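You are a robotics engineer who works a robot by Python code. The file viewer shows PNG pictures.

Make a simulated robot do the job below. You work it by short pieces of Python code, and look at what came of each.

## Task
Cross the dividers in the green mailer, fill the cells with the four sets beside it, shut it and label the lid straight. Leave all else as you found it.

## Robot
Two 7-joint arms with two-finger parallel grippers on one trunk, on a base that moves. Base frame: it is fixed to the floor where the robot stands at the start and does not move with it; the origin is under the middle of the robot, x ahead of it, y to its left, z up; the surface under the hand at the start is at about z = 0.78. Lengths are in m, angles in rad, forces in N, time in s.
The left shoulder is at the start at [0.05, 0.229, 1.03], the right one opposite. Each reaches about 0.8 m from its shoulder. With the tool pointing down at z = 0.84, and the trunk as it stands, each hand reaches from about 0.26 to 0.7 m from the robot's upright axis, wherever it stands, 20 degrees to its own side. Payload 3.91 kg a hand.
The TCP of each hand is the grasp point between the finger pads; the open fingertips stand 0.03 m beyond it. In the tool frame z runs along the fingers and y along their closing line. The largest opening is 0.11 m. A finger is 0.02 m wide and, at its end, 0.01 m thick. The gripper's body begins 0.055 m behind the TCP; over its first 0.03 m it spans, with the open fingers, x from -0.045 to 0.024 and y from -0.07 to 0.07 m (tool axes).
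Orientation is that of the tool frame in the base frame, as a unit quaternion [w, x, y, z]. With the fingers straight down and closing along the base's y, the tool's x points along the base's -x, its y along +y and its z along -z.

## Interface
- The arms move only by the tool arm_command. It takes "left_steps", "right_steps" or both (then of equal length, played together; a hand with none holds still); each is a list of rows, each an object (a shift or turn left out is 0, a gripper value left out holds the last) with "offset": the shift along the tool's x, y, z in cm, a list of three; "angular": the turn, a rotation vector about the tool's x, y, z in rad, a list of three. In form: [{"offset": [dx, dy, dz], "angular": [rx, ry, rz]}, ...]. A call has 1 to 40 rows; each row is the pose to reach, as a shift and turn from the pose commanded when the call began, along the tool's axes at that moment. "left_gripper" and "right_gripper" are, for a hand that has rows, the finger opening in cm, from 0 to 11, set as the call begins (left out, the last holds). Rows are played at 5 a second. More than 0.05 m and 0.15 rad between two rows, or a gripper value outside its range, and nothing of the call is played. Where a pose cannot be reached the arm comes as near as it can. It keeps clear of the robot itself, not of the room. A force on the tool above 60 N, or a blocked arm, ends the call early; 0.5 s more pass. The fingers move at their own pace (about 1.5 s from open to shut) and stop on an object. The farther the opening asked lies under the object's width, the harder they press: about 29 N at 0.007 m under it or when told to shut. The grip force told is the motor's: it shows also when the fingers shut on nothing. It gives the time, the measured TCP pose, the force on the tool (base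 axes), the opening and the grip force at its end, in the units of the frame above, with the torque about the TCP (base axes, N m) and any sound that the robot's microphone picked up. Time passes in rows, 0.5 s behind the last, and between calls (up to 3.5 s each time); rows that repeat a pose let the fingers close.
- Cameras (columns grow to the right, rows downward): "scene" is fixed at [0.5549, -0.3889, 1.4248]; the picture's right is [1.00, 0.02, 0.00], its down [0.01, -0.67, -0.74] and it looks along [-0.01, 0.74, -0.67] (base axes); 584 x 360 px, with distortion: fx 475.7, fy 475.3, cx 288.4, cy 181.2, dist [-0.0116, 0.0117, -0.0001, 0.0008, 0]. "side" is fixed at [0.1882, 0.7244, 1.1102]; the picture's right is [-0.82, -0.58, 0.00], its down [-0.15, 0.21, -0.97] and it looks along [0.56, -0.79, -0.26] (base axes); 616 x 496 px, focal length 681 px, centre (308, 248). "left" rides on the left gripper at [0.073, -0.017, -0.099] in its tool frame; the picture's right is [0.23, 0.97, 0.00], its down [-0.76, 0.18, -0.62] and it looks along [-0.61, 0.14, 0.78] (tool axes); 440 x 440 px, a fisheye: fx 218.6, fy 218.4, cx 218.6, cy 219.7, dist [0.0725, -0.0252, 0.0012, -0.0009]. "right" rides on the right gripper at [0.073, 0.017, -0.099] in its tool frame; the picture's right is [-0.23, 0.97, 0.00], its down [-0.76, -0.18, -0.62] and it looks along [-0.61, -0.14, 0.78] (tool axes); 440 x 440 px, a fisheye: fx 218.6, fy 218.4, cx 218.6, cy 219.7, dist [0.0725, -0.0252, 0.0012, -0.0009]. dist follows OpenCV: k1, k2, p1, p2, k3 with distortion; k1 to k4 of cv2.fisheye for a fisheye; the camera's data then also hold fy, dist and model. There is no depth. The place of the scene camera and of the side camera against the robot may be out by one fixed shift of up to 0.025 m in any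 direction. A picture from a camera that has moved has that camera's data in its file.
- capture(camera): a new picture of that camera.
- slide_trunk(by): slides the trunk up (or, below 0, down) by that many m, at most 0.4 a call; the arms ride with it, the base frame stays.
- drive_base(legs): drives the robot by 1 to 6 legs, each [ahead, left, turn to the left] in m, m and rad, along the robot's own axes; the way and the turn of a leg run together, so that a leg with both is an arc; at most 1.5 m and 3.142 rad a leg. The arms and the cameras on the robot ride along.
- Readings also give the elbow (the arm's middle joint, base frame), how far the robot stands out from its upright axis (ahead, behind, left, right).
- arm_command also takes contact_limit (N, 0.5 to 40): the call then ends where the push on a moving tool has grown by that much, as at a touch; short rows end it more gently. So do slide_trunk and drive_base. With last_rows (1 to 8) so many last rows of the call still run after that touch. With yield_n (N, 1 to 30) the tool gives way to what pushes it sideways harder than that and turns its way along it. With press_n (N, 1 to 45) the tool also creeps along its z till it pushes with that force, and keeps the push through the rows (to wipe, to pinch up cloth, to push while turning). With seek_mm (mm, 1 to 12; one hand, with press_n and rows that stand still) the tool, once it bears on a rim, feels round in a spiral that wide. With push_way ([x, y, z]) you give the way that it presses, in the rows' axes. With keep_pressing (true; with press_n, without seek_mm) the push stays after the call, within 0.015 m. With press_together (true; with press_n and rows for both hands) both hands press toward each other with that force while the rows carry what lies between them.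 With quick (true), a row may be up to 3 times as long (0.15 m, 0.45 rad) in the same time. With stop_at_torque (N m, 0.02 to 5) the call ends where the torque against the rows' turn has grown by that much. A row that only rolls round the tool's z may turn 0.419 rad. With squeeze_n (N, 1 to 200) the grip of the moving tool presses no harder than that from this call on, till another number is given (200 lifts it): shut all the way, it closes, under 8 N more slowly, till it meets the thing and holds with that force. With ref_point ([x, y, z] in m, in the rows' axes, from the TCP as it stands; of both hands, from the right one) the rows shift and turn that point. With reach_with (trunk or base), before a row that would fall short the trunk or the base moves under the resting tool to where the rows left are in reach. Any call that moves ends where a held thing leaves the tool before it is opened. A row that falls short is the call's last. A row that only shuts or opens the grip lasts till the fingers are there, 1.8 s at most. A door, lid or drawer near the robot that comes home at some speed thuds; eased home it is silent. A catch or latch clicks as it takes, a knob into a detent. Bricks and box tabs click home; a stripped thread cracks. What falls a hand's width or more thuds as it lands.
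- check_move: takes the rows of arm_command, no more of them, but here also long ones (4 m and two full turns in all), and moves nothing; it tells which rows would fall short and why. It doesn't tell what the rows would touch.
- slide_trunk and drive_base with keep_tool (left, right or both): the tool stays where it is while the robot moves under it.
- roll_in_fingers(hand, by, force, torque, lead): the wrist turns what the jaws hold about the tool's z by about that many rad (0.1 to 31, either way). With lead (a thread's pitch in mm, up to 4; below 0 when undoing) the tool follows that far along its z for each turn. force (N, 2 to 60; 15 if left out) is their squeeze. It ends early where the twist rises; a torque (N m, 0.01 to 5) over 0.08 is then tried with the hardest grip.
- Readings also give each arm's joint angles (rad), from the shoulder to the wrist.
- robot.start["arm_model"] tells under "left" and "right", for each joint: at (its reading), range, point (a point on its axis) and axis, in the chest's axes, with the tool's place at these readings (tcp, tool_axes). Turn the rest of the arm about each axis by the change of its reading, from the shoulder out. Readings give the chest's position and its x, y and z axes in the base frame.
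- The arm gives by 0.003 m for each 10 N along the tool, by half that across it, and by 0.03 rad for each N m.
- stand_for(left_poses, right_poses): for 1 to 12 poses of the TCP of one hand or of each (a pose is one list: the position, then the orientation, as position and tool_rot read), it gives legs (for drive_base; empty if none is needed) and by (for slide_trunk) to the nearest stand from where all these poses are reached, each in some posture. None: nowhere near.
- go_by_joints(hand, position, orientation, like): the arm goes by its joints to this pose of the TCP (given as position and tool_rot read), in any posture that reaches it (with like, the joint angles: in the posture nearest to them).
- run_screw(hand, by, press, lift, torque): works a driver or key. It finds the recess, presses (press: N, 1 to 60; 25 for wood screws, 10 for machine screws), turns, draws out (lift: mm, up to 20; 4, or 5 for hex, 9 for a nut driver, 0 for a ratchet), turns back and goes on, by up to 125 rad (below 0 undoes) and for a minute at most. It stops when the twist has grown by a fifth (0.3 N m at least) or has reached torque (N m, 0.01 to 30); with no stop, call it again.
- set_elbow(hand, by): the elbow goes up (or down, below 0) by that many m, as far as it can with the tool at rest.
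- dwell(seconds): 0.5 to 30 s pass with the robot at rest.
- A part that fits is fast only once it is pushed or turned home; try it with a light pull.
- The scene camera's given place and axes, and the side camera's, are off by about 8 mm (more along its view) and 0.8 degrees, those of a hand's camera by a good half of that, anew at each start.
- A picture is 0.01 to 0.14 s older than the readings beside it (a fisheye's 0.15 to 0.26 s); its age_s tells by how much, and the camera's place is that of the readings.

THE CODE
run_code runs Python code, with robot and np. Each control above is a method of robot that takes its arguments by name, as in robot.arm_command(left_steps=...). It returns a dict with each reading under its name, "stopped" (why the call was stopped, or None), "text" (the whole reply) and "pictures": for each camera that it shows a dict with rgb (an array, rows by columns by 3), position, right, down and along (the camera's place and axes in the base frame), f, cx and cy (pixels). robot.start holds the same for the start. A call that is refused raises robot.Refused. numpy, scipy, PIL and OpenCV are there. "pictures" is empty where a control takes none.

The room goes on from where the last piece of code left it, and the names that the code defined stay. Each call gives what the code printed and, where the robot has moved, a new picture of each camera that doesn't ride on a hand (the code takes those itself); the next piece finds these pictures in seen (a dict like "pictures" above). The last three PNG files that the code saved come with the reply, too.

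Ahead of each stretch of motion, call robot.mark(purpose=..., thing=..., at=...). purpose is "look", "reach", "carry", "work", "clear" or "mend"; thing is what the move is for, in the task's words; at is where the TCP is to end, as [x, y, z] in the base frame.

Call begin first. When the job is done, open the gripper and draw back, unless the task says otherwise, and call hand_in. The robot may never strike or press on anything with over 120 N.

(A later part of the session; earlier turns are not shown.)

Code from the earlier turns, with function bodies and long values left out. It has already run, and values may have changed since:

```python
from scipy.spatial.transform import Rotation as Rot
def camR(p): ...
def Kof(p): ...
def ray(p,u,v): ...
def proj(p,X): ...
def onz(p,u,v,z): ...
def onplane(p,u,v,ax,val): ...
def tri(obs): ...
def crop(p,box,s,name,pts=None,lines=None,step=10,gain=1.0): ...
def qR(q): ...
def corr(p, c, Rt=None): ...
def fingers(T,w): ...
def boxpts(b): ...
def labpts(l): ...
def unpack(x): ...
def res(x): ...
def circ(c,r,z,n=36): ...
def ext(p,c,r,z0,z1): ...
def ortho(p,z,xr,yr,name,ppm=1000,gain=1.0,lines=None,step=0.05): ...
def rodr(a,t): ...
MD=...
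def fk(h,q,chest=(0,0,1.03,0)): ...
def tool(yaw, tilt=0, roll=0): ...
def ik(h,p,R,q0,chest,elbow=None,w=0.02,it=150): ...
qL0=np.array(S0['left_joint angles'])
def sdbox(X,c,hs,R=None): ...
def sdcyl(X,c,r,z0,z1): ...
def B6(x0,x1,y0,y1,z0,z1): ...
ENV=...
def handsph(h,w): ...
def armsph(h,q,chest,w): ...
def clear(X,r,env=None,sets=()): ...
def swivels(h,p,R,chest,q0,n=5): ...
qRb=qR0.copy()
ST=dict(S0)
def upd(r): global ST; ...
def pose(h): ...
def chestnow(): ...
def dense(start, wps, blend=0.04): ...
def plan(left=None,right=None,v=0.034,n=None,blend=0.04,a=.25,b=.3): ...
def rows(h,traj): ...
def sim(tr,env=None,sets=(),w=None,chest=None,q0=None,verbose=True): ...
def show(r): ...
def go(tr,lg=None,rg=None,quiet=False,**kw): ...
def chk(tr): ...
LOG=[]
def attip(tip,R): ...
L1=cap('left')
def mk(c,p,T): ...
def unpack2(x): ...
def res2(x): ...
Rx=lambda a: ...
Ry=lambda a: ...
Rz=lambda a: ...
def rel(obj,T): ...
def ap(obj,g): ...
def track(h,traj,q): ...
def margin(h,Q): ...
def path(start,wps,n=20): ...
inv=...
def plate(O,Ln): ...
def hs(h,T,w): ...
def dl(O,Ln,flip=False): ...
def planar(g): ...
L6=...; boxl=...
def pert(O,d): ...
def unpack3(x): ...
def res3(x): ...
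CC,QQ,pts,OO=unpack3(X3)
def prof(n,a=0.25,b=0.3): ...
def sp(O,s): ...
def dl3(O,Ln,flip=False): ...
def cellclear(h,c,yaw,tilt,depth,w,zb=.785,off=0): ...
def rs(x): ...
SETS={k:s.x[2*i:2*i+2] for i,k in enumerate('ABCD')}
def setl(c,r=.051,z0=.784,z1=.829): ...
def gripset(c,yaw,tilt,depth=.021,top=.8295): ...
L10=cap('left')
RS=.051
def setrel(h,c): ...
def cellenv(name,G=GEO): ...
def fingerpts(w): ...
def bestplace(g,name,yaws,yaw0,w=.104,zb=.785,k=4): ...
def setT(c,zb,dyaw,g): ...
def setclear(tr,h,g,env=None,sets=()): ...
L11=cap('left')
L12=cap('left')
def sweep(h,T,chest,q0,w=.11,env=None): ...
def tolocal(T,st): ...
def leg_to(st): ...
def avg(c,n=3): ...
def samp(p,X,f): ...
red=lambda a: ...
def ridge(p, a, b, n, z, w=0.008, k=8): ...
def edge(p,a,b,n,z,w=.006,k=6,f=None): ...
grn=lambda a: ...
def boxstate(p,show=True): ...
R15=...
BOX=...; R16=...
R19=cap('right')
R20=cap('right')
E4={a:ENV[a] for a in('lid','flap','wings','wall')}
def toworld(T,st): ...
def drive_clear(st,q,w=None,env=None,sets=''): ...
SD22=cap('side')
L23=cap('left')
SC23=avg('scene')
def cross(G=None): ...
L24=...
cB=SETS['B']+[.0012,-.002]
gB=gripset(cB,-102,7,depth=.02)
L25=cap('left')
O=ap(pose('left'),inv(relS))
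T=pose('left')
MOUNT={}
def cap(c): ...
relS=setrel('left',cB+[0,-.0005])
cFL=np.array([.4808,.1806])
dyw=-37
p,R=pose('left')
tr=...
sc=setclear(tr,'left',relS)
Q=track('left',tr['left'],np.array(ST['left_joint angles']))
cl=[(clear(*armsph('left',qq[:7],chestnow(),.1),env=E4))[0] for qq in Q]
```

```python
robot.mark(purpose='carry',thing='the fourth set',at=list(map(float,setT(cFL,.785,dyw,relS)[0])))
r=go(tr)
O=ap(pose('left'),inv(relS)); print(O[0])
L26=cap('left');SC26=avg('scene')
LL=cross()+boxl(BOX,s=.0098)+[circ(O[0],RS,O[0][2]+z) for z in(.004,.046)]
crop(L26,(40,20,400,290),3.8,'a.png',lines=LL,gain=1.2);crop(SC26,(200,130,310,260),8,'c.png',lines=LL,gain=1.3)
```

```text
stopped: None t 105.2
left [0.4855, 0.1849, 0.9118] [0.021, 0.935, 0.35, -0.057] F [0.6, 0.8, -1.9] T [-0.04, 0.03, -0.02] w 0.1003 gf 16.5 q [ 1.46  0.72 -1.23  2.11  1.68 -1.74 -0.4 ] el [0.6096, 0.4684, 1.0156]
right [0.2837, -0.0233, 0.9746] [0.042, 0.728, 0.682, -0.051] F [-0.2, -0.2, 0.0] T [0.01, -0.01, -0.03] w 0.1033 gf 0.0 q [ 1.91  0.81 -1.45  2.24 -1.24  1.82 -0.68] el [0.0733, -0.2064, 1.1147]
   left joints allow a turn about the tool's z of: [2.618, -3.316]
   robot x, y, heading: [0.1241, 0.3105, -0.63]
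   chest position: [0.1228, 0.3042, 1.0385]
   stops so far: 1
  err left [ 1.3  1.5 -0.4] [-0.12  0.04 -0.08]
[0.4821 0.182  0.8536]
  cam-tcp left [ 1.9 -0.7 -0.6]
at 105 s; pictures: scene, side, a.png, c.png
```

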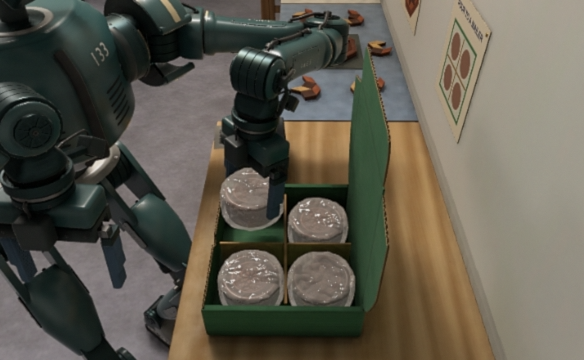

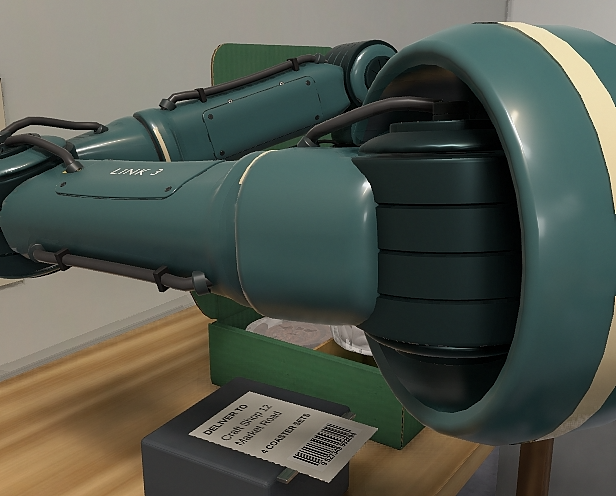

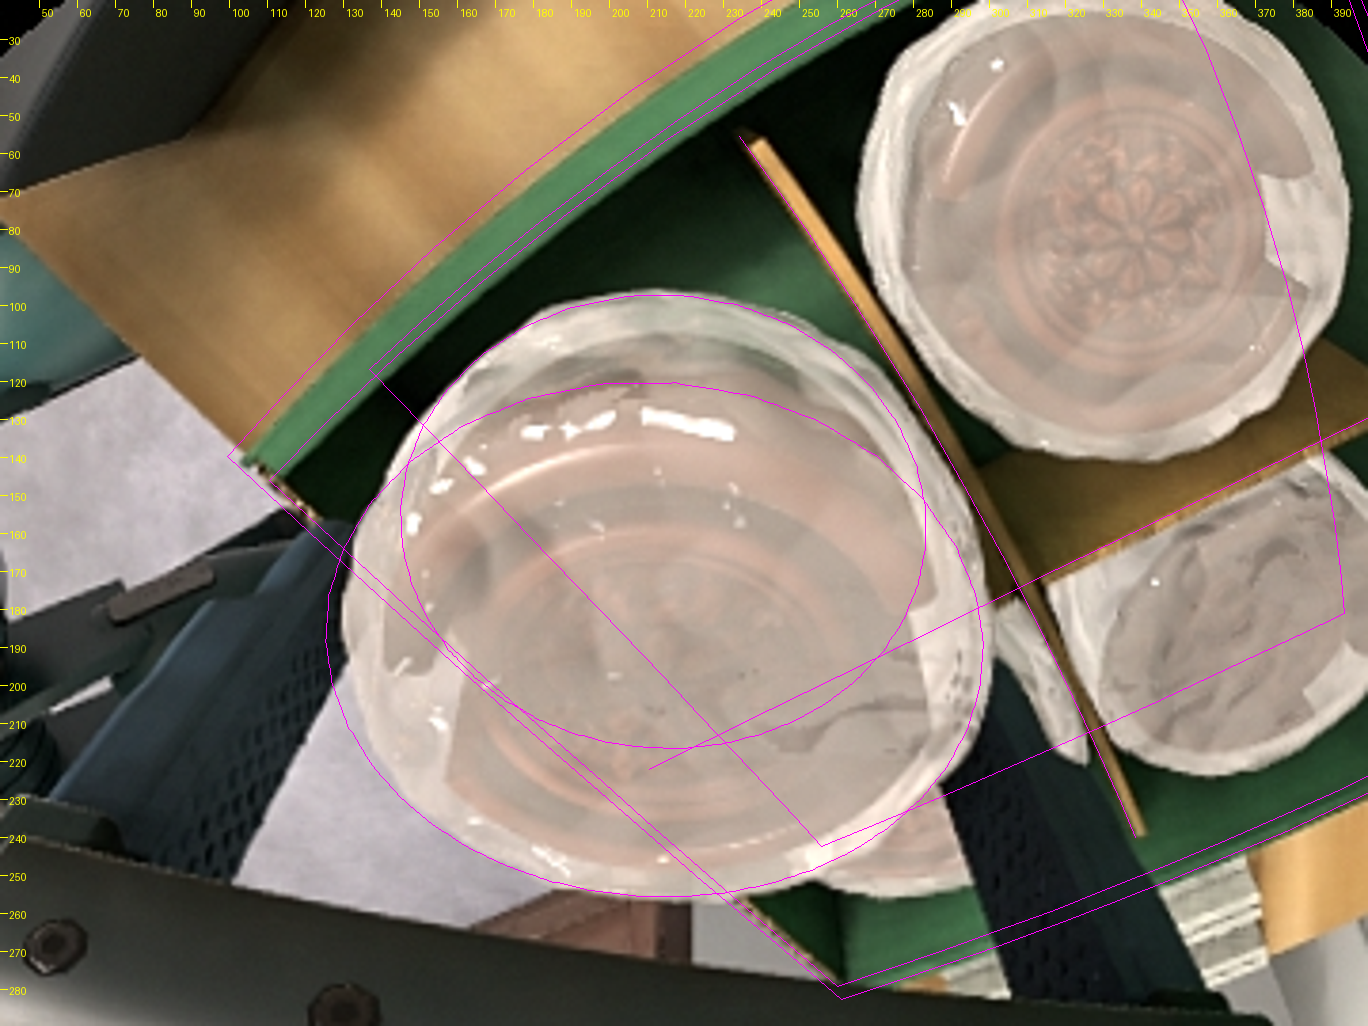

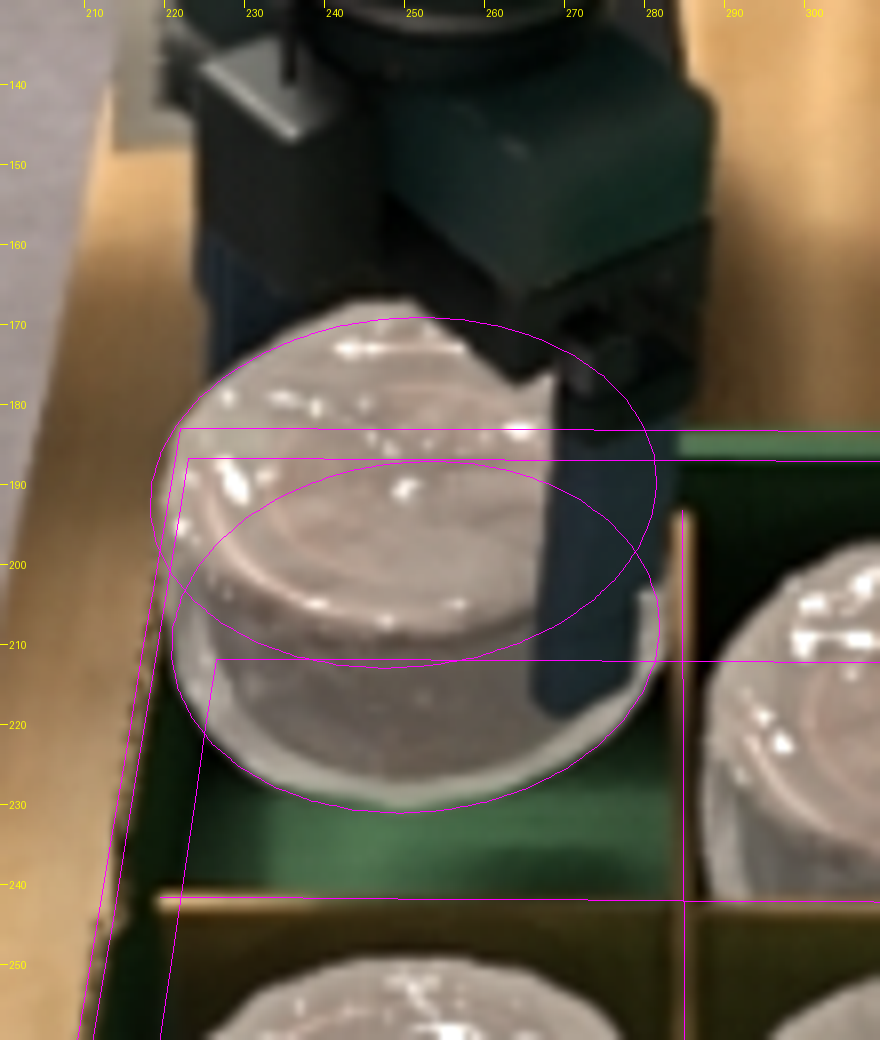

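```python
cFL=np.array([.4810,.1800])
tr=plan(left=[(*setT(cFL,.848,dyw,relS),.003),(*setT(cFL,.7868,dyw,relS),.002),setT(cFL+[.0045,0],.7847,dyw,relS)],n=17,a=.1,b=.3)
r=go(tr,contact_limit=4.5)
O=ap(pose('left'),inv(relS)); print(O[0])
L27=cap('left');SC27=cap('scene')
crop(L27,(20,20,420,290),3.4,'a.png',gain=1.2,lines=cross()+boxl(BOX,s=.0098));crop(SC27,(190,150,370,340),6,'c.png',lines=cross(),gain=1.3)
```

```text
stopped: None t 108.9
left [0.4864, 0.1817, 0.8437] [0.02, 0.935, 0.35, -0.057] F [-0.3, -0.3, -0.6] T [0.02, -0.03, 0.0] w 0.1003 gf 16.3 q [ 1.34  0.74 -1.33  2.11  1.52 -1.62 -0.44] el [0.6049, 0.479, 0.9873]
right [0.2836, -0.0232, 0.9746] [0.042, 0.728, 0.682, -0.051] F [-0.4, -0.1, -0.5] T [-0.01, -0.02, 0.01] w 0.1033 gf 0.1 q [ 1.91  0.81 -1.45  2.24 -1.24  1.82 -0.68] el [0.0733, -0.2064, 1.1147]
   left joints allow a turn about the tool's z of: [2.443, -3.491]
   robot x, y, heading: [0.1241, 0.3105, -0.63]
   chest position: [0.1226, 0.3043, 1.0389]
   stops so far: 1
  err left [-2.5 -1.1  0.8] [-0.01  0.08 -0.08]
[0.4829 0.1789 0.7855]
  cam-tcp left [ 1.6  0.3 -0.6]
at 109 s; pictures: scene, side, a.png, c.png
```

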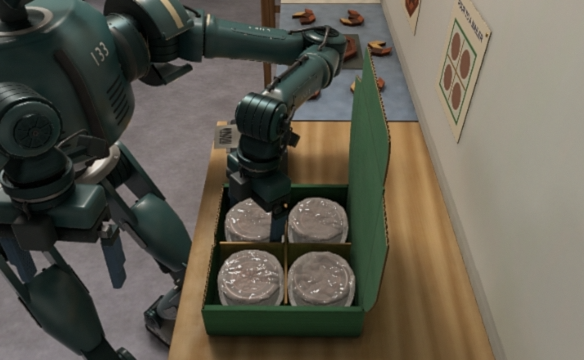

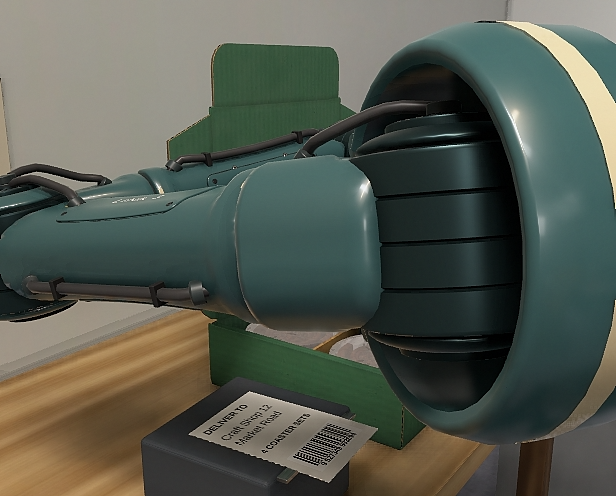

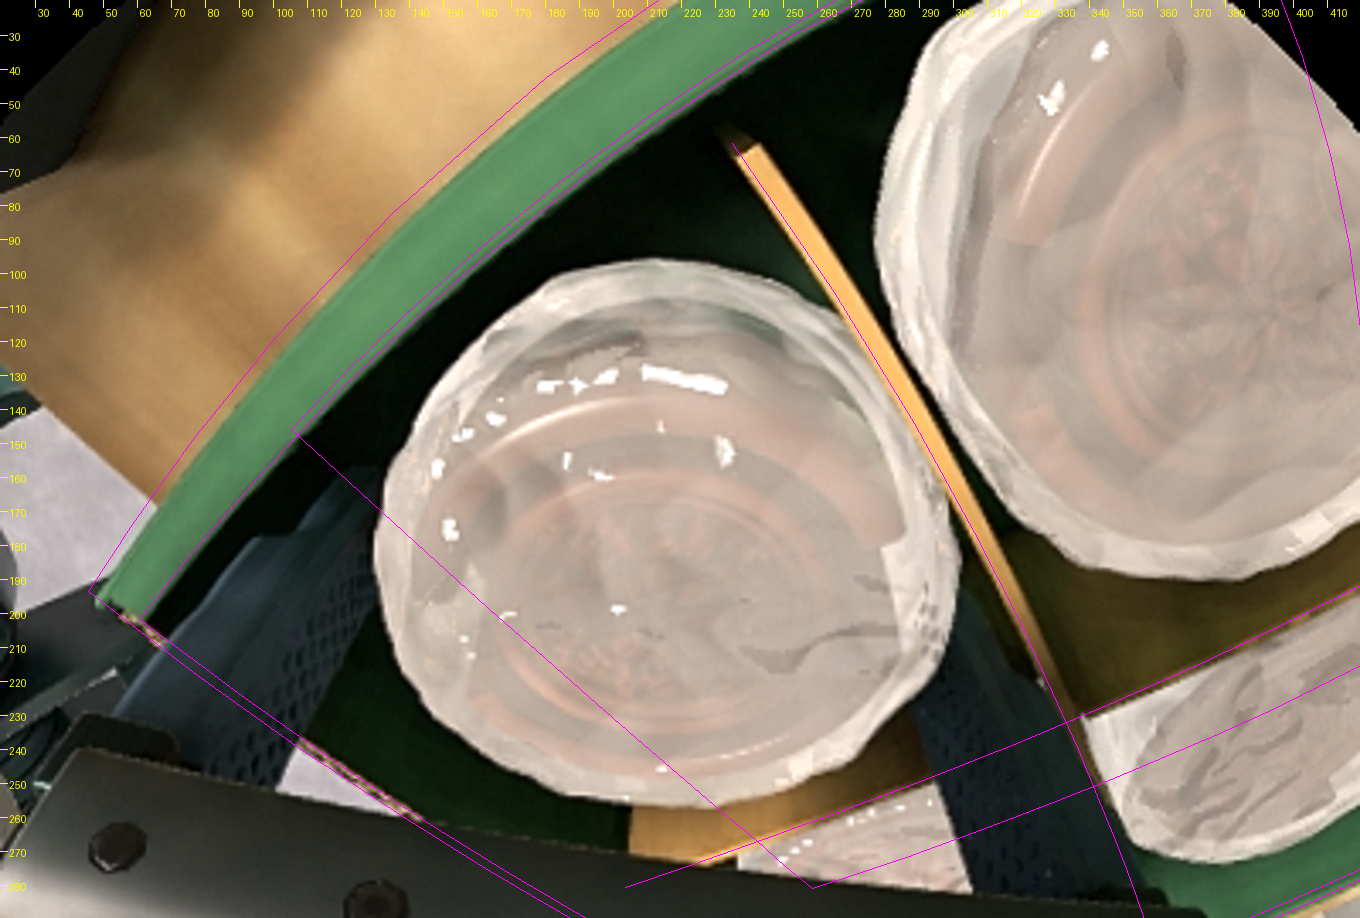

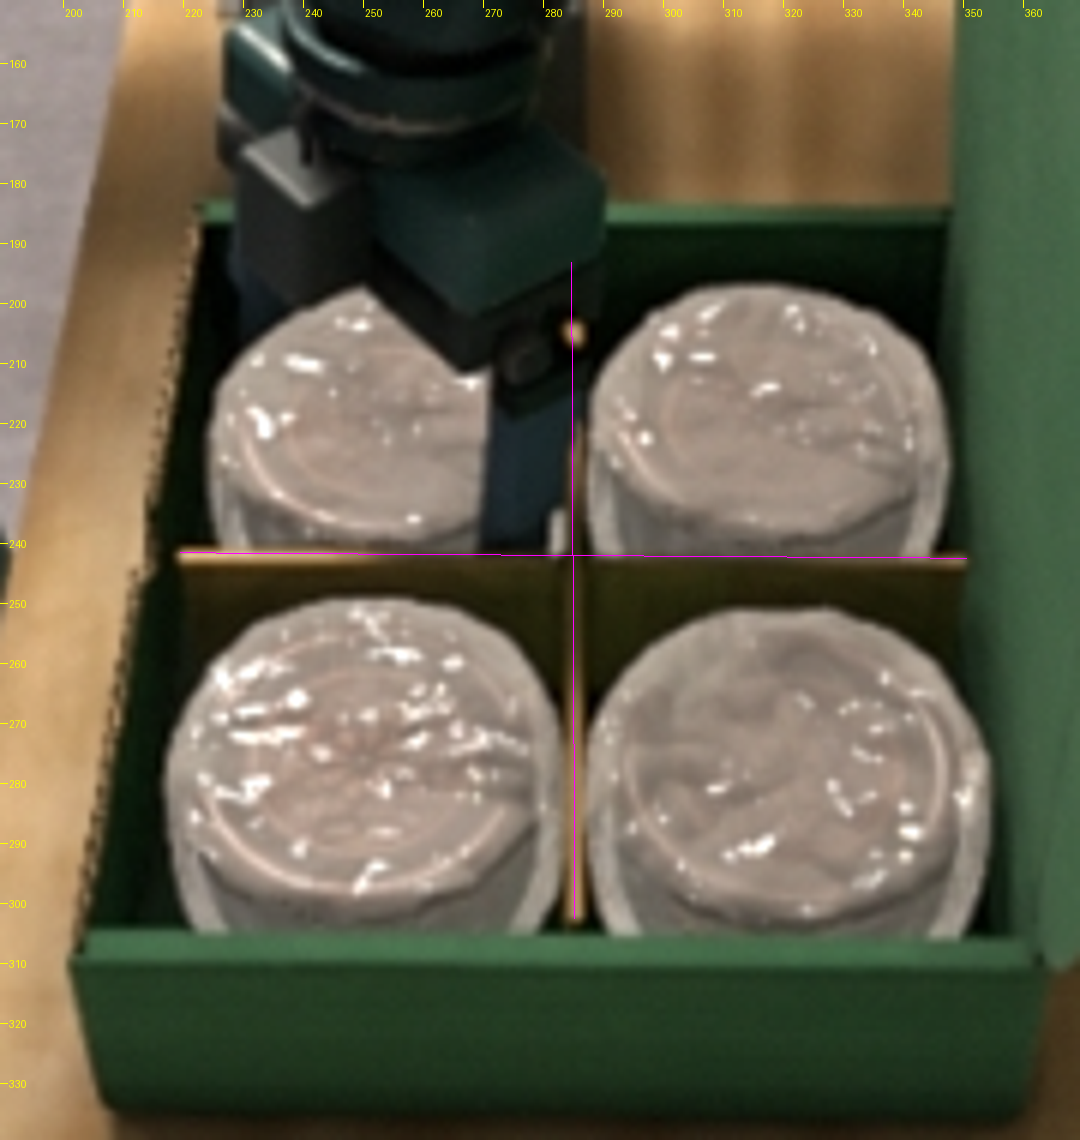

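```python
crop(SD22,(155,30,265,335),4.6,'a.png',gain=1.7)
crop(SD22,(315,35,385,280),5.5,'b.png',gain=1.7)
crop(SC23,(340,35,400,325),4.8,'c.png',gain=1.6)
```

```text
at 109 s; pictures: a.png, b.png, c.png
```

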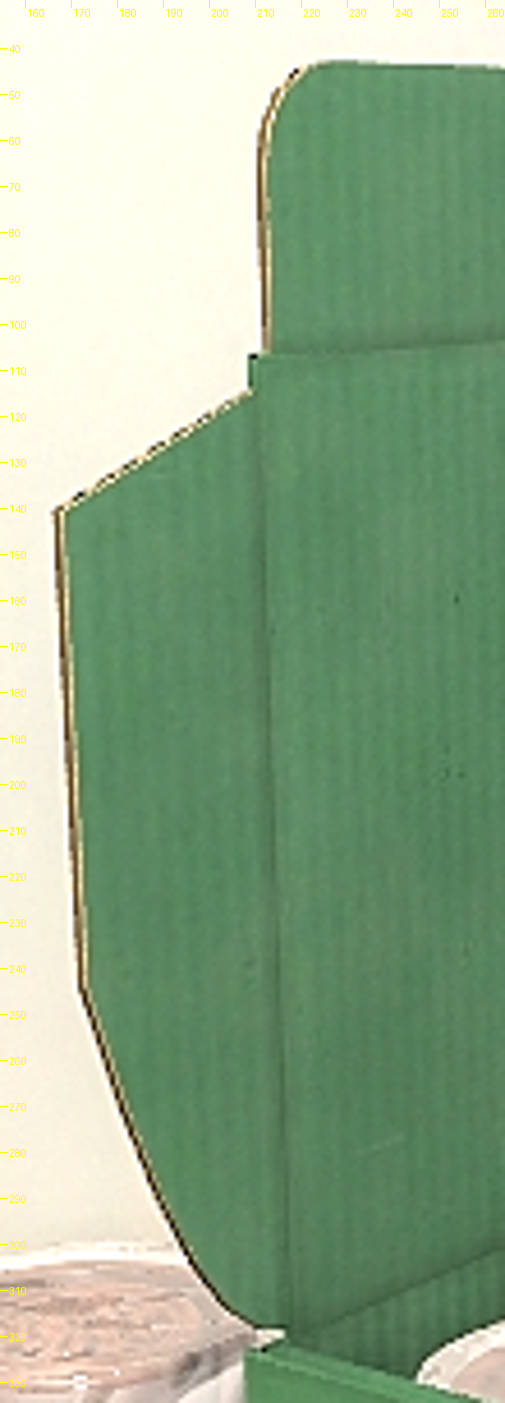

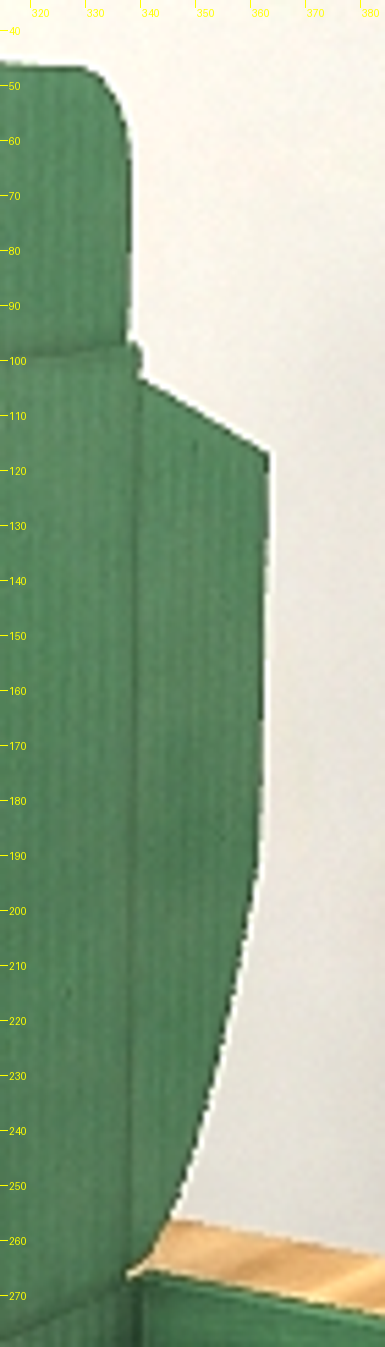

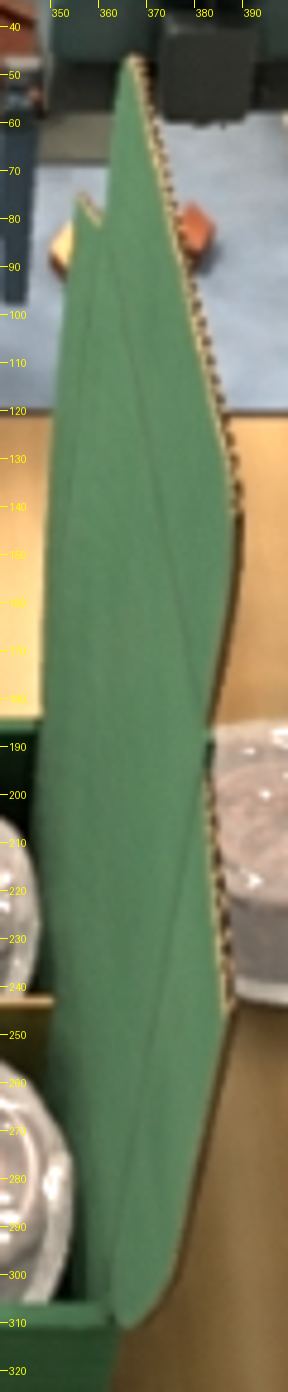

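```python
print('wingL corner',tri([(SD22,167.5,140.5),(SC23,356,75)]))
print('wingR corner',tri([(SD22,362.8,117),(SC23,386.8,245)]))
print('lid top R',tri([(SD22,339.5,97),(SC23,382.8,186.5)]))
print('lid top L',tri([(SD22,209.5,106.3),(SC23,361.3,76)]))
XL=.6478
for n,u,v in[('creaseL top',210.3,115),('creaseL bot',217.5,318),('creaseR top',339.3,104),('creaseR bot',338,265),('flapcrease L',213,106),('flapcrease R',337.5,97),('flaptop',225,42.6),('flaptop',328,46.3),('flapside',213,62),('flapside',338,62),('hingeL',218.5,321),('hinge',264,300),('hingeR',316,278),
 ('w',168.7,140.5),('w',173.3,244),('w',181,267),('w',190,289),('w',197,303),('w',204,313.5),('w',210,318),('wR',363,117),('wR',361.5,190),('earL',210,106.3),('earR',340,98)]:
    print(n,onplane(SD22,u,v,0,XL))
```

```text
wingL corner (array([0.6504, 0.2967, 1.0434]), [0.5, 0.5])
wingR corner (array([ 0.6499, -0.0511,  1.0445]), [0.8, 0.8])
lid top R (array([0.6497, 0.0074, 1.0728]), [1.1, 1.1])
lid top L (array([0.6497, 0.2412, 1.0727]), [0.8, 0.8])
creaseL top [0.6478 0.2418 1.0639]
creaseL bot [0.6478 0.2417 0.8529]
creaseR top [0.6478 0.009  1.0637]
creaseR bot [0.6478 0.0068 0.8542]
flapcrease L [0.6478 0.2375 1.0723]
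flapcrease R [0.6478 0.0134 1.0724]
flaptop [0.6478 0.2175 1.132 ]
flaptop [0.6478 0.0356 1.1321]
flapside [0.6478 0.2354 1.1137]
flapside [0.6478 0.0133 1.1141]
hingeL [0.6478 0.2403 0.8491]
hinge [0.6478 0.1635 0.8503]
hingeR [0.6478 0.0582 0.8495]
w [0.6478 0.2981 1.0441]
w [0.6478 0.2991 0.9461]
w [0.6478 0.2905 0.9211]
w [0.6478 0.2798 0.8956]
w [0.6478 0.2709 0.8782]
w [0.6478 0.2615 0.864 ]
w [0.6478 0.253  0.8564]
wR [ 0.6478 -0.0493  1.0443]
wR [ 0.6478 -0.0498  0.9466]
earL [0.6478 0.2418 1.0722]
earR [0.6478 0.0076 1.071 ]
at 109 s; pictures: none, as the robot has not moved
```

```python
LID=dict(H=np.array([.6495,.123,.851]),hw=.117,L=.2225,yaw=0.)
def lidax(th):
    t=np.radians(th); M=rodr([0,0,1],LID['yaw']); return M@np.array([-np.cos(t),0,np.sin(t)]),M@np.array([-np.sin(t),0,-np.cos(t)]),M[:,1]
def wingax(sg,th,al):
    s,m,Y=lidax(th); a=np.radians(al); return LID['H']+sg*LID['hw']*Y,s,np.cos(a)*sg*Y+np.sin(a)*m
def flapax(th,be):
    s,m,Y=lidax(th); b=np.radians(be); return LID['H']+LID['L']*s,np.cos(b)*s+np.sin(b)*m,-np.sin(b)*s+np.cos(b)*m,Y
def mkR(z,x): z=z/np.linalg.norm(z); x=x-z*(x@z); x/=np.linalg.norm(x); return np.stack([x,np.cross(z,x),z],1)
PHI={1:20,-1:15}
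def wingT(sg,th,al,back=0,s0=.184,w0=.035):
    C,s,w=wingax(sg,th,al); f=np.radians(PHI[sg]); z=-(np.cos(f)*s+np.sin(f)*w); R=mkR(z,sg*w)
    return attip(C+s0*s+w0*w-z*back,R)
WO=np.array([(.003,0),(.0064,.011),(.014,.02),(.028,.029),(.0456,.038),(.071,.049),(.096,.057),(.194,.057),(.214,0)])
def lidl(th,aL=0,aR=0,be=0):
    L=[]; s,m,Y=lidax(th); H=LID['H']; h=LID['hw']
    L.append([H+h*Y,H+h*Y+LID['L']*s,H-h*Y+LID['L']*s,H-h*Y])
    for sg,a in((1,aL),(-1,aR)):
        C,s,w=wingax(sg,th,a); L.append([C+p*s+q*w for p,q in WO])
    C,f,n,Y=flapax(th,be); L.append([C+a*f+b*Y for a,b in[(0,.111),(.042,.111),(.055,.106),(.06,.093),(.06,-.093),(.055,-.106),(.042,-.111),(0,-.111)]])
    return L
def lidenv(th,aL=0,aR=0,be=0):
    s,m,Y=lidax(th); H=LID['H']; E={'lid':(H+s*LID['L']/2,np.array([LID['L']/2,LID['hw'],.0015]),np.stack([s,Y,m],1))}
    C,f,n,Y=flapax(th,be); E['flap']=(C+.03*f,np.array([.03,.111,.0015]),np.stack([f,Y,n],1))
    for sg,a,nm in((1,aL,'wingL'),(-1,aR,'wingR')):
        if a is None: continue
        C,s,w=wingax(sg,th,a); E[nm]=(C+.125*s+.0285*w,np.array([.08,.0285,.0015]),np.stack([s,w,np.cross(s,w)],1))
    return E
STAT={k:ENV[k] for k in('wall','table','disp','front','wl','wr')}; STAT['label']=B6(.39,.43,.34,.425,.853,.858)
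def torso(ch): return {'torso':(np.array([ch[0]-.02,ch[1],ch[2]-.2]),np.array([.15,.15,.3]),rodr([0,0,1],ch[3]))}
seq=[(90,0,.05),(90,0,0)]+[(90,a,0) for a in(20,40,60,80,100,120,95)]+[(t,95,0) for t in(80,70,60,50,40,30,24)]+[(24,95,.05)]
for ch in[(.03,.123,1.18,0),(.05,.123,1.18,0),(.04,.123,1.24,0),(.04,.123,1.12,0)]:
    print(ch)
    for h,sg,q in(('left',1,qL0),('right',-1,qRb)):
        o=[];Q=[]
        for th,al,bk in seq:
            q,e,J=ik(h,*wingT(sg,th,al,bk),q,ch,it=60); Q.append(np.r_[q,e])
            X,rr=armsph(h,q,ch,.003); o.append((clear(X[:-7],rr[:-7],env={**STAT,**torso(ch),**lidenv(th,None,None,0)})[:2]))
        Q=np.array(Q); print('  ',h,margin(h,Q),Q[:,7].round(3).max(),Q[:,7].argmax(),min(o),Q[-2,:7].round(2))
```

```text
(0.03, 0.123, 1.18, 0)
   left [1.39 0.67 0.58 0.2  1.32 0.15 1.06] 0.0 1 (-0.008, 'torso') [ 0.88  0.61 -1.92  2.09 -0.78 -1.73  1.94]
   right [1.11 0.26 0.   0.19 0.   0.   0.02] 0.09 16 (-0.0137, 'torso') [ 1.64 -0.06 -2.57  2.16 -2.86  1.97  2.91]
(0.05, 0.123, 1.18, 0)
   left [1.43 0.7  0.51 0.14 1.3  0.08 1.06] 0.0 1 (-0.028, 'torso') [ 0.88  0.6  -1.98  2.13 -0.81 -1.8   1.94]
   right [1.13 0.22 0.   0.14 0.   0.   0.  ] 0.118 16 (-0.0374, 'torso') [ 1.61 -0.09 -2.57  2.2  -2.86  2.01  2.94]
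(0.04, 0.123, 1.24, 0)
   left [1.52 0.7  0.62 0.27 1.32 0.22 0.98] 0.0 1 (-0.018, 'torso') [ 0.71  0.58 -1.89  1.9  -0.9  -1.66  2.02]
   right [1.23 0.23 0.   0.27 0.   0.   0.  ] 0.111 16 (-0.0225, 'torso') [ 1.46 -0.1  -2.57  2.   -2.86  1.97  2.95]
(0.04, 0.123, 1.12, 0)
   left [1.28 0.67 0.52 0.08 1.31 0.   1.12] 0.0 16 (-0.018, 'torso') [ 1.06  0.61 -1.99  2.28 -0.66 -1.86  1.88]
   right [1.06 0.22 0.   0.06 0.   0.   0.  ] 0.073 16 (-0.0236, 'torso') [ 1.79 -0.02 -2.57  2.33 -2.86  2.    2.87]
at 109 s; pictures: none, as the robot has not moved
```

```python
LID.update(H=np.array([.6508,.123,.850]),hw=.117,L=.2227)
TH=.003
def wingT(sg,th,al,back=0,s0=.184,w0=.035,phi=20):
    C,s,w=wingax(sg,th,al); n=sg*np.cross(s,w); 
    if n@(-np.sin(np.radians(al))*sg*lidax(th)[2]+np.cos(np.radians(al))*lidax(th)[1])<0: n=-n
    f=np.radians(phi); z=-(np.cos(f)*s+np.sin(f)*w); R=mkR(z,sg*w)
    return attip(C+s0*s+w0*w+n*TH/2-z*back,R)
def sideR(th,be=0):  # right tool pointing across the lid, camera toward the flap's crease
    C,f,n,Y=flapax(th,be); return mkR(Y,-f)
def flapT(th,be,back=0,f0=.034,y0=-.092):
    C,f,n,Y=flapax(th,be); return attip(C+f0*f+n*TH/2+(y0-back)*Y,sideR(th,be))
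def pushT(th,al,s0=.165,w0=.042,gap=0):
    # closed right fingers push the right wing; the contact is the tip's edge on the lid's inner side
    C,s,w=wingax(-1,th,al); s_,m,Y=lidax(th); return attip(C+s0*s+w0*w-m*(.0102+gap),sideR(th))
def stradT(th,be,d=.044,back=0,y0=.04,f0=.031):
    C,f,n,Y=flapax(th,be); s,m,_=lidax(th); a=C+f0*f
    k=f@s; t=-f0*k+np.sqrt(d*d-f0*f0*(1-k*k)); b=C-t*s
    y=(b-a)/np.linalg.norm(b-a); z=np.cross(Y,y); z*=np.sign(-z[2]); R=mkR(z,Y)
    return attip((a+b)/2+y0*Y-z*back,R)
seqL=[wingT(1,90,0,.05),wingT(1,90,0)]+[wingT(1,90,a) for a in(20,40,60,80,97)]+[wingT(1,t,97) for t in(80,70,60,50,40,33)]+[wingT(1,33,97,.06)]
seqL+=path(seqL[-1],[stradT(19,100,back=.04)],6)+[stradT(19,100),stradT(14,100)]
Rlab=mkR(np.array([np.cos(.088),np.sin(.088),0]),np.array([0,1.,0]))
seqL+=path(seqL[-1],[(seqL[-1][0]+[-.03,0,.05],seqL[-1][1]),attip([.37,.38,.856],Rlab),attip([.41,.383,.856],Rlab)],10)
seqL+=path(seqL[-1],[attip([.41,.38,.9],Rlab),attip([.495,.123,.865],mkR(np.array([1,0,-.14]),np.array([0,1.,0])))],10)
seqR=[pushT(90,0,gap=.02)]+[pushT(90,a) for a in(0,30,60,97)]+[pushT(t,97) for t in(75,60,45,33)]+[flapT(33,0,.04),flapT(33,0)]+[flapT(33-14*u,100*u) for u in np.linspace(0,1,8)[1:]]
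print(pushT(90,0)[0],flapT(19,100)[0],stradT(19,100))
for ch in[(.04,.03,1.12,0),(.04,.03,1.18,0),(.02,.03,1.18,0),(.04,.10,1.18,0),(.03,.08,1.15,.2),(.03,.08,1.15,-.2)]:
    print(ch)
    for h,seq,q in(('left',seqL,qL0),('right',seqR,qRb)):
        o=[];Q=[]
        for i,T in enumerate(seq):
            q,e,J=ik(h,*T,q,ch,it=60); Q.append(np.r_[q,e])
            X,rr=armsph(h,q,ch,.003); o.append((*clear(X[:-7],rr[:-7],env=torso(ch))[:2],i))
        Q=np.array(Q); print('  ',h,margin(h,Q),Q[:,7].round(3).max(),Q[:,7].argmax(),min(o))
```

```text
[ 0.661 -0.065  1.015] [0.4364 0.002  0.8887] (array([0.4431, 0.163 , 0.9275]), array([[ 0.    ,  0.9068,  0.4216],
       [ 1.    , -0.    ,  0.    ],
       [ 0.    ,  0.4216, -0.9068]]))
(0.04, 0.03, 1.12, 0)
   left [1.26 0.85 0.31 0.   1.32 0.07 1.28] 0.113 26 (0.0354, 'torso', 37)
   right [0.   0.   1.11 0.   1.7  0.   0.  ] 1.205 15 (0.1184, 'torso', 9)
(0.04, 0.03, 1.18, 0)
   left [1.39 0.93 0.31 0.   1.32 0.17 1.18] 0.042 25 (0.0089, 'torso', 13)
   right [1.43 0.55 1.3  0.1  1.91 0.42 1.53] 0.004 0 (0.1525, 'torso', 17)
(0.02, 0.03, 1.18, 0)
   left [1.34 0.82 0.35 0.   1.35 0.18 1.19] 0.014 25 (0.0235, 'torso', 13)
   right [1.48 0.51 1.32 0.   1.91 0.38 1.53] 0.022 0 (0.153, 'torso', 17)
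(0.04, 0.1, 1.18, 0)
   left [1.34 0.65 0.   0.   1.31 0.02 1.16] 0.005 26 (-0.0108, 'torso', 13)
   right [0.   0.   1.12 0.   1.39 0.   0.  ] 1.23 13 (0.1203, 'torso', 10)
(0.03, 0.08, 1.15, 0.2)
   left [1.14 0.41 0.   0.03 1.34 0.21 1.23] 0.022 0 (0.0221, 'torso', 27)
   right [1.38 1.15 1.17 0.47 2.51 0.59 1.17] 0.0 7 (0.1847, 'torso', 15)
(0.03, 0.08, 1.15, -0.2)
   left [1.42 0.93 0.07 0.   1.27 0.   1.16] 0.099 15 (-0.0032, 'torso', 13)
   right [1.61 0.37 1.32 0.   1.9  0.31 1.57] 0.052 0 (0.1448, 'torso', 17)
at 109 s; pictures: none, as the robot has not moved
```

```python
ch=chestnow(); M=rodr([0,0,1],ch[3])
for u,v in[(135,95),(125,130),(118,60),(127,165)]:
    print([ (M.T@(onz(SC27,u,v,z)-np.array(ch[:3]))).round(3) for z in(.8,.9,1.0)])
def runseq(h,seq,q,ch,env=None,w=.003):
    o=[];Q=[]
    for i,T in enumerate(seq):
        q,e,J=ik(h,*T,q,ch,it=60); Q.append(np.r_[q,e])
        X,rr=armsph(h,q,ch,w); o.append((*clear(X[:-7],rr[:-7],env=env or torso(ch))[:2],i))
    return np.array(Q),o
for ch in[(.05,.04,1.18,.08),(.05,.02,1.20,.08),(.06,.0,1.18,.05)]:
    print(ch)
    Q,o=runseq('left',seqL[:22],qL0,ch); print('  L',margin('left',Q),Q[:,7].round(3).max(),min(o)); QL=Q
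    Q,o=runseq('right',seqR,qRb,ch); print('  R',margin('right',Q),Q[:,7].round(3).max(),min(o))
print(QL[[0,6,12,13,16,21]].round(2))
Q,o=runseq('left',seqL[22:],QL[-1,:7],ch); print(Q.round(2))
```

```text
[array([-0.153,  0.277, -0.239]), array([-0.01 ,  0.187, -0.139]), array([ 0.132,  0.098, -0.039])]
[array([-0.058,  0.17 , -0.239]), array([ 0.07 ,  0.097, -0.139]), array([ 0.197,  0.024, -0.039])]
[array([-0.329,  0.364, -0.239]), array([-0.158,  0.26 , -0.139]), array([ 0.012,  0.157, -0.039])]
[array([ 0.041,  0.096, -0.239]), array([ 0.153,  0.035, -0.139]), array([ 0.265, -0.026, -0.039])]
(0.05, 0.04, 1.18, 0.08)
  L [1.38 0.8  0.74 0.   1.32 0.18 1.22] 0.021 (-0.0029, 'torso', 13)
  R [0.   0.   1.1  0.   1.46 0.   0.  ] 1.255 (0.0992, 'torso', 17)
(0.05, 0.02, 1.2, 0.08)
  L [1.41 0.83 0.77 0.   1.32 0.2  1.18] 0.003 (0.0094, 'torso', 13)
  R [0.   0.   0.83 0.   1.57 0.   0.  ] 1.205 (-0.1354, 'torso', 13)
(0.06, 0.0, 1.18, 0.05)
  L [1.4  0.94 0.92 0.   1.31 0.15 1.17] 0.053 (0.0242, 'torso', 13)
  R [1.37 0.85 1.24 0.53 1.89 0.75 1.53] 0.0 (0.1464, 'torso', 17)
[[ 1.57  0.54 -1.06  0.8   1.56 -1.86 -1.31  0.  ]
 [ 1.38  0.68 -1.11  1.63  1.15 -1.7   0.9   0.  ]
 [ 0.58  1.09 -1.47  2.37 -0.7  -1.31  1.83  0.  ]
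 [ 0.48  1.16 -1.54  2.51 -0.85 -1.42  1.82  0.01]
 [ 0.93  1.22 -1.5   2.51  0.13 -1.17  0.74  0.05]
 [ 1.22  0.84 -1.64  2.34  0.65 -1.46 -0.05  0.  ]]
[[ 1.23  0.84 -1.63  2.37  0.67 -1.49 -0.04  0.  ]
 [ 1.28  0.86 -1.59  2.46  0.73 -1.56 -0.01  0.  ]
 [ 1.23  0.99 -1.66  2.51  0.5  -1.55  0.02  0.03]
 [ 1.09  1.19 -1.82  2.51  0.02 -1.42  0.07  0.06]
 [ 0.94  1.34 -1.95  2.51 -0.49 -1.3   0.23  0.03]
 [ 0.81  1.4  -2.03  2.43 -0.93 -1.28  0.49  0.  ]
 [ 0.71  1.39 -2.08  2.22 -1.23 -1.41  0.74  0.  ]
 [ 0.67  1.34 -2.09  2.05 -1.34 -1.53  0.89  0.  ]
 [ 0.71  1.32 -2.06  2.01 -1.31 -1.49  0.9   0.  ]
 [ 0.72  1.31 -2.05  2.   -1.29 -1.47  0.9   0.  ]
 [ 0.73  1.34 -2.05  2.04 -1.29 -1.45  0.89  0.  ]
 [ 0.76  1.4  -2.04  2.12 -1.29 -1.42  0.85  0.  ]
 [ 0.78  1.36 -2.02  2.19 -1.23 -1.41  0.74  0.  ]
 [ 0.78  1.23 -2.    2.21 -1.15 -1.45  0.63  0.  ]
 [ 0.79  1.1  -1.97  2.2  -1.06 -1.48  0.52  0.  ]
 [ 0.79  0.97 -1.94  2.18 -0.98 -1.51  0.43  0.  ]
 [ 0.79  0.83 -1.9   2.14 -0.9  -1.54  0.36  0.  ]
 [ 0.79  0.72 -1.87  2.09 -0.84 -1.55  0.31  0.  ]
 [ 0.79  0.65 -1.85  2.05 -0.8  -1.55  0.28  0.  ]
 [ 0.79  0.63 -1.85  2.04 -0.79 -1.56  0.28  0.  ]]
at 109 s; pictures: none, as the robot has not moved
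```

```python
THE=36
seqL=[wingT(1,90,0,.04),wingT(1,90,0)]+[wingT(1,90,a) for a in(25,50,75,97)]+[wingT(1,t,97) for t in(75,60,48,THE)]+[wingT(1,THE,97,.035)]
aw=(seqL[-1][0]+[0.0,.07,0],seqL[-1][1])
seqL+=[aw]+path(aw,[stradT(19,100,back=.04)],5)+[stradT(19,100),stradT(14,100)]
nL=len(seqL)
seqL+=path(seqL[-1],[(seqL[-1][0]+[-.0,0.03,.05],seqL[-1][1]),attip([.37,.38,.856],Rlab),attip([.41,.383,.856],Rlab)],8)
seqL+=path(seqL[-1],[attip([.41,.38,.9],Rlab),attip([.495,.123,.865],mkR(np.array([1,0,-.14]),np.array([0,1.,0])))],6)
seqR=[pushT(90,0,gap=.012)]+[pushT(90,a) for a in(0,30,60,97)]+[pushT(t,97) for t in(75,60,45,THE)]+[flapT(THE,0,.04),flapT(THE,0)]+[flapT(THE-(THE-19)*u,100*u) for u in np.linspace(0,1,6)[1:]]
def torso(ch): return {'torso':(np.array([ch[0],ch[1],ch[2]-.15]),np.array([.10,.10,.25]),rodr([0,0,1],ch[3]))}
WL=np.array([T[0]-.19*T[1][:,2] for T in seqL]); WR=np.array([T[0]-.19*T[1][:,2] for T in seqR])
cand=[]
for x in np.arange(-.02,.11,.02):
  for y in np.arange(-.06,.25,.03):
    for z in(1.12,1.16,1.2,1.24,1.28):
      for hd in np.arange(-.2,.41,.1):
        M=rodr([0,0,1],hd); c=np.array([x,y,z])
        dL=np.linalg.norm(WL-c-M@[.05,.229,0],axis=1); dR=np.linalg.norm(WR-c-M@[.05,-.229,0],axis=1)
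        t=(sdbox(WL,*torso((x,y,z,hd))['torso'])-.05-.05).min()
        cand.append((min(dL.min()-.2,dR.min()-.2,.605-dL.max(),.605-dR.max(),t),x,y,z,hd,dL.min(),dL.max(),dR.max(),t))
cand.sort(reverse=True); print(np.array(cand[:12]).round(3))
```

```text
[[ 0.029  0.08  -0.06   1.24   0.1    0.249  0.576  0.568  0.031]
 [ 0.025  0.08  -0.06   1.2    0.1    0.226  0.58   0.553  0.031]
 [ 0.022  0.06   0.     1.2    0.1    0.233  0.583  0.572  0.026]
 [ 0.02   0.08  -0.06   1.28   0.1    0.273  0.575  0.585  0.031]
 [ 0.019  0.1   -0.06   1.28   0.2    0.275  0.578  0.547  0.019]
 [ 0.019  0.1   -0.06   1.24   0.2    0.251  0.579  0.529  0.019]
 [ 0.019  0.1   -0.06   1.2    0.2    0.228  0.583  0.513  0.019]
 [ 0.019  0.06  -0.03   1.24   0.1    0.259  0.586  0.585  0.036]
 [ 0.019  0.06   0.     1.24   0.1    0.256  0.579  0.586  0.026]
 [ 0.017  0.08  -0.03   1.28   0.2    0.285  0.588  0.565  0.025]
 [ 0.017  0.08  -0.03   1.28   0.1    0.268  0.566  0.584  0.017]
 [ 0.017  0.08  -0.03   1.24   0.1    0.242  0.567  0.567  0.017]]
at 109 s; pictures: none, as the robot has not moved
```

```python
STC=(.06,.0,.1); chC=(.06,0,1.22,.1)
qn={h:np.array(ST[h+'_joint angles']) for h in MD}
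TLn=fk('left',qn['left'],chC)[:2]; TRn=fk('right',qn['right'],chC)[:2]; print(TLn[0],TRn[0])
pL=path(TLn,[([.56,.31,1.10],tool(-92,15)),wingT(1,90,0,.06)],8); pR=path(TRn,[(pushT(90,0,gap=.015)[0]+[0,-.06,0],sideR(90)),pushT(90,0,gap=.012)],12)
Q,o=runseq('left',pL+seqL,qn['left'],chC); print('L',margin('left',Q),Q[:,7].round(3).max(),min(o)); print(Q[[7,9,13,17,18,19,22,26,34,-1]].round(2))
Q,o=runseq('right',pR+seqR,qn['right'],chC); print('R',margin('right',Q),Q[:,7].round(3).max(),min(o)); print(Q[[11,16,20,22,-1]].round(2))
c=chestnow(); lg=leg_to(STC); print(lg)
for t in np.linspace(0,1,6):
    th=lg[2]*t; d=rodr([0,0,1],c[3]+th/2)@np.array([lg[0],lg[1],0])*t*np.sinc(th/2/np.pi)
    ch=(c[0]+d[0],c[1]+d[1],1.22,c[3]+th); print(np.round(ch,2),[clear(*armsph(h,qn[h],ch,.11))[:2] for h in MD])
```

```text
[0.4134 0.152  1.0248] [ 0.3992 -0.1366  1.1569]
L [1.39 0.88 0.32 0.06 1.18 0.25 0.96] 0.0 (0.0789, 'torso', 39)
[[ 1.58  0.48 -1.22  0.73  1.66 -1.76 -1.37  0.  ]
 [ 1.47  0.49 -1.23  0.83  1.65 -1.65 -1.33  0.  ]
 [ 1.45  0.65 -1.33  1.59  1.19 -1.53  0.93  0.  ]
 [ 0.76  1.01 -1.67  2.27 -0.64 -1.29  1.89  0.  ]
 [ 0.72  1.06 -1.7   2.37 -0.71 -1.36  1.87  0.  ]
 [ 0.74  1.3  -1.7   2.35 -0.76 -1.14  2.04  0.  ]
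 [ 1.26  1.12 -1.79  2.45  0.37 -1.07  0.5   0.  ]
 [ 1.37  0.72 -1.93  2.24  0.59 -1.3   0.08  0.  ]
 [ 0.82  1.14 -2.2   1.84 -1.24 -1.52  0.97  0.  ]
 [ 0.84  0.53 -1.98  1.88 -0.78 -1.54  0.41  0.  ]]
R [1.06 0.4  0.96 0.12 0.74 0.21 0.  ] 0.828 (0.0752, 'torso', 21)
[[ 0.81  0.11  0.11  0.81 -1.57  1.63 -3.    0.5 ]
 [ 0.59  0.04  0.05  1.19 -1.57  1.53 -3.    0.45]
 [ 0.15  0.01  0.05  1.51 -1.57  1.52 -3.    0.77]
 [ 0.02  0.06 -0.06  1.93 -1.57  1.4  -3.    0.68]
 [-0.04  0.04 -0.05  1.61 -1.54  1.42 -1.42  0.  ]]
[0.02000369698691692, -0.3170836406655807, 0.7317811766081835]
[ 0.12  0.3   1.22 -0.63] [(0.0792, 'flap'), (0.289, 'wr')]
[ 0.09  0.25  1.22 -0.49] [(0.1077, 'flap'), (0.2804, 'flap')]
[ 0.07  0.19  1.22 -0.34] [(0.1234, 'lid'), (0.266, 'flap')]
[ 0.06  0.13  1.22 -0.19] [(0.1351, 'flap'), (0.2497, 'flap')]
[ 0.05  0.06  1.22 -0.05] [(0.1469, 'lid'), (0.2318, 'flap')]
[ 0.06 -0.    1.22  0.1 ] [(0.153, 'front'), (0.2127, 'flap')]
at 109 s; pictures: none, as the robot has not moved
```

```python
def pushR(th):
    a=np.radians(THE*np.clip((90-th)/(90-THE),0,1)); return mkR(lidax(th)[2],np.array([np.cos(a),0,-np.sin(a)]))
def pushT(th,al,s0=.165,w0=.047,gap=0):
    C,s,w=wingax(-1,th,min(al,90)); s_,m,Y=lidax(th); extra=max(al-90,0)*np.radians(1)*(w0-.02)
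    return attip(C+s0*s+w0*w-m*(.0102+gap)+Y*extra,pushR(th))
seqR=[pushT(90,0,gap=.012)]+[pushT(90,a) for a in(0,30,60,97)]+[pushT(t,97) for t in(75,60,45,THE)]+[flapT(THE,0,.04),flapT(THE,0)]+[flapT(THE-(THE-19)*u,100*u) for u in np.linspace(0,1,6)[1:]]
pR=path(TRn,[(pushT(90,0,gap=.015)[0]+[0,-.06,0],pushR(90)),pushT(90,0,gap=.012)],12)
Q,o=runseq('right',pR+seqR,qn['right'],chC); print('R',margin('right',Q),Q[:,7].round(3).max(),min(o)); print(Q[[11,16,20,22,-1]].round(2))
if Q[:,7].max()<.002:
    robot.mark(purpose='clear',thing='the fourth set',at=list(map(float,pose('left')[0]+[0,0,.18])))
    r=go({'left':[pose('left')]},lg=10.45,quiet=True); print(ST['left_gripper_width'],ST['left_ft_force'])
    r=robot.slide_trunk(by=.18); upd(r); show(r)
    SC28=avg('scene'); crop(SC28,(190,150,370,340),6,'a.png',lines=cross(),gain=1.3)
```

```text
R [1.08 0.94 1.06 0.3  1.63 0.2  1.17] 0.0 (0.1782, 'torso', 0)
[[ 1.13  0.54 -1.37  0.78 -0.14  1.24 -0.31  0.  ]
 [ 1.06  0.66 -1.38  1.22 -0.14  0.93 -0.32  0.  ]
 [ 0.82  0.79 -1.49  1.5   0.01  0.78 -0.08  0.  ]
 [ 0.89  0.93 -1.49  1.92  0.02  0.5  -0.01  0.  ]
 [ 0.33  0.68 -0.97  1.61 -0.57  0.75 -1.83  0.  ]]
  err left [0.5 0.  0. ] [0. 0. 0.]
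0.1044 [0.0, 0.9, 0.0]
stopped: None t 112.2
left [0.487, 0.1822, 1.0216] [0.02, 0.935, 0.35, -0.057] F [0.0, -0.1, 0.3] T [-0.01, 0.01, 0.04] w 0.1044 gf 0.1 q [ 1.34  0.74 -1.33  2.11  1.52 -1.62 -0.44] el [0.6052, 0.4764, 1.1651]
right [0.2846, -0.0232, 1.1544] [0.042, 0.728, 0.682, -0.051] F [0.4, 0.1, -0.4] T [-0.03, -0.01, 0.03] w 0.1033 gf 0.1 q [ 1.91  0.81 -1.45  2.24 -1.24  1.82 -0.68] el [0.0769, -0.2079, 1.2913]
   robot x, y, heading: [0.1241, 0.3105, -0.63]
   chest position: [0.1216, 0.3045, 1.2157]
   stops so far: 1
at 112 s; pictures: scene, side, a.png
```

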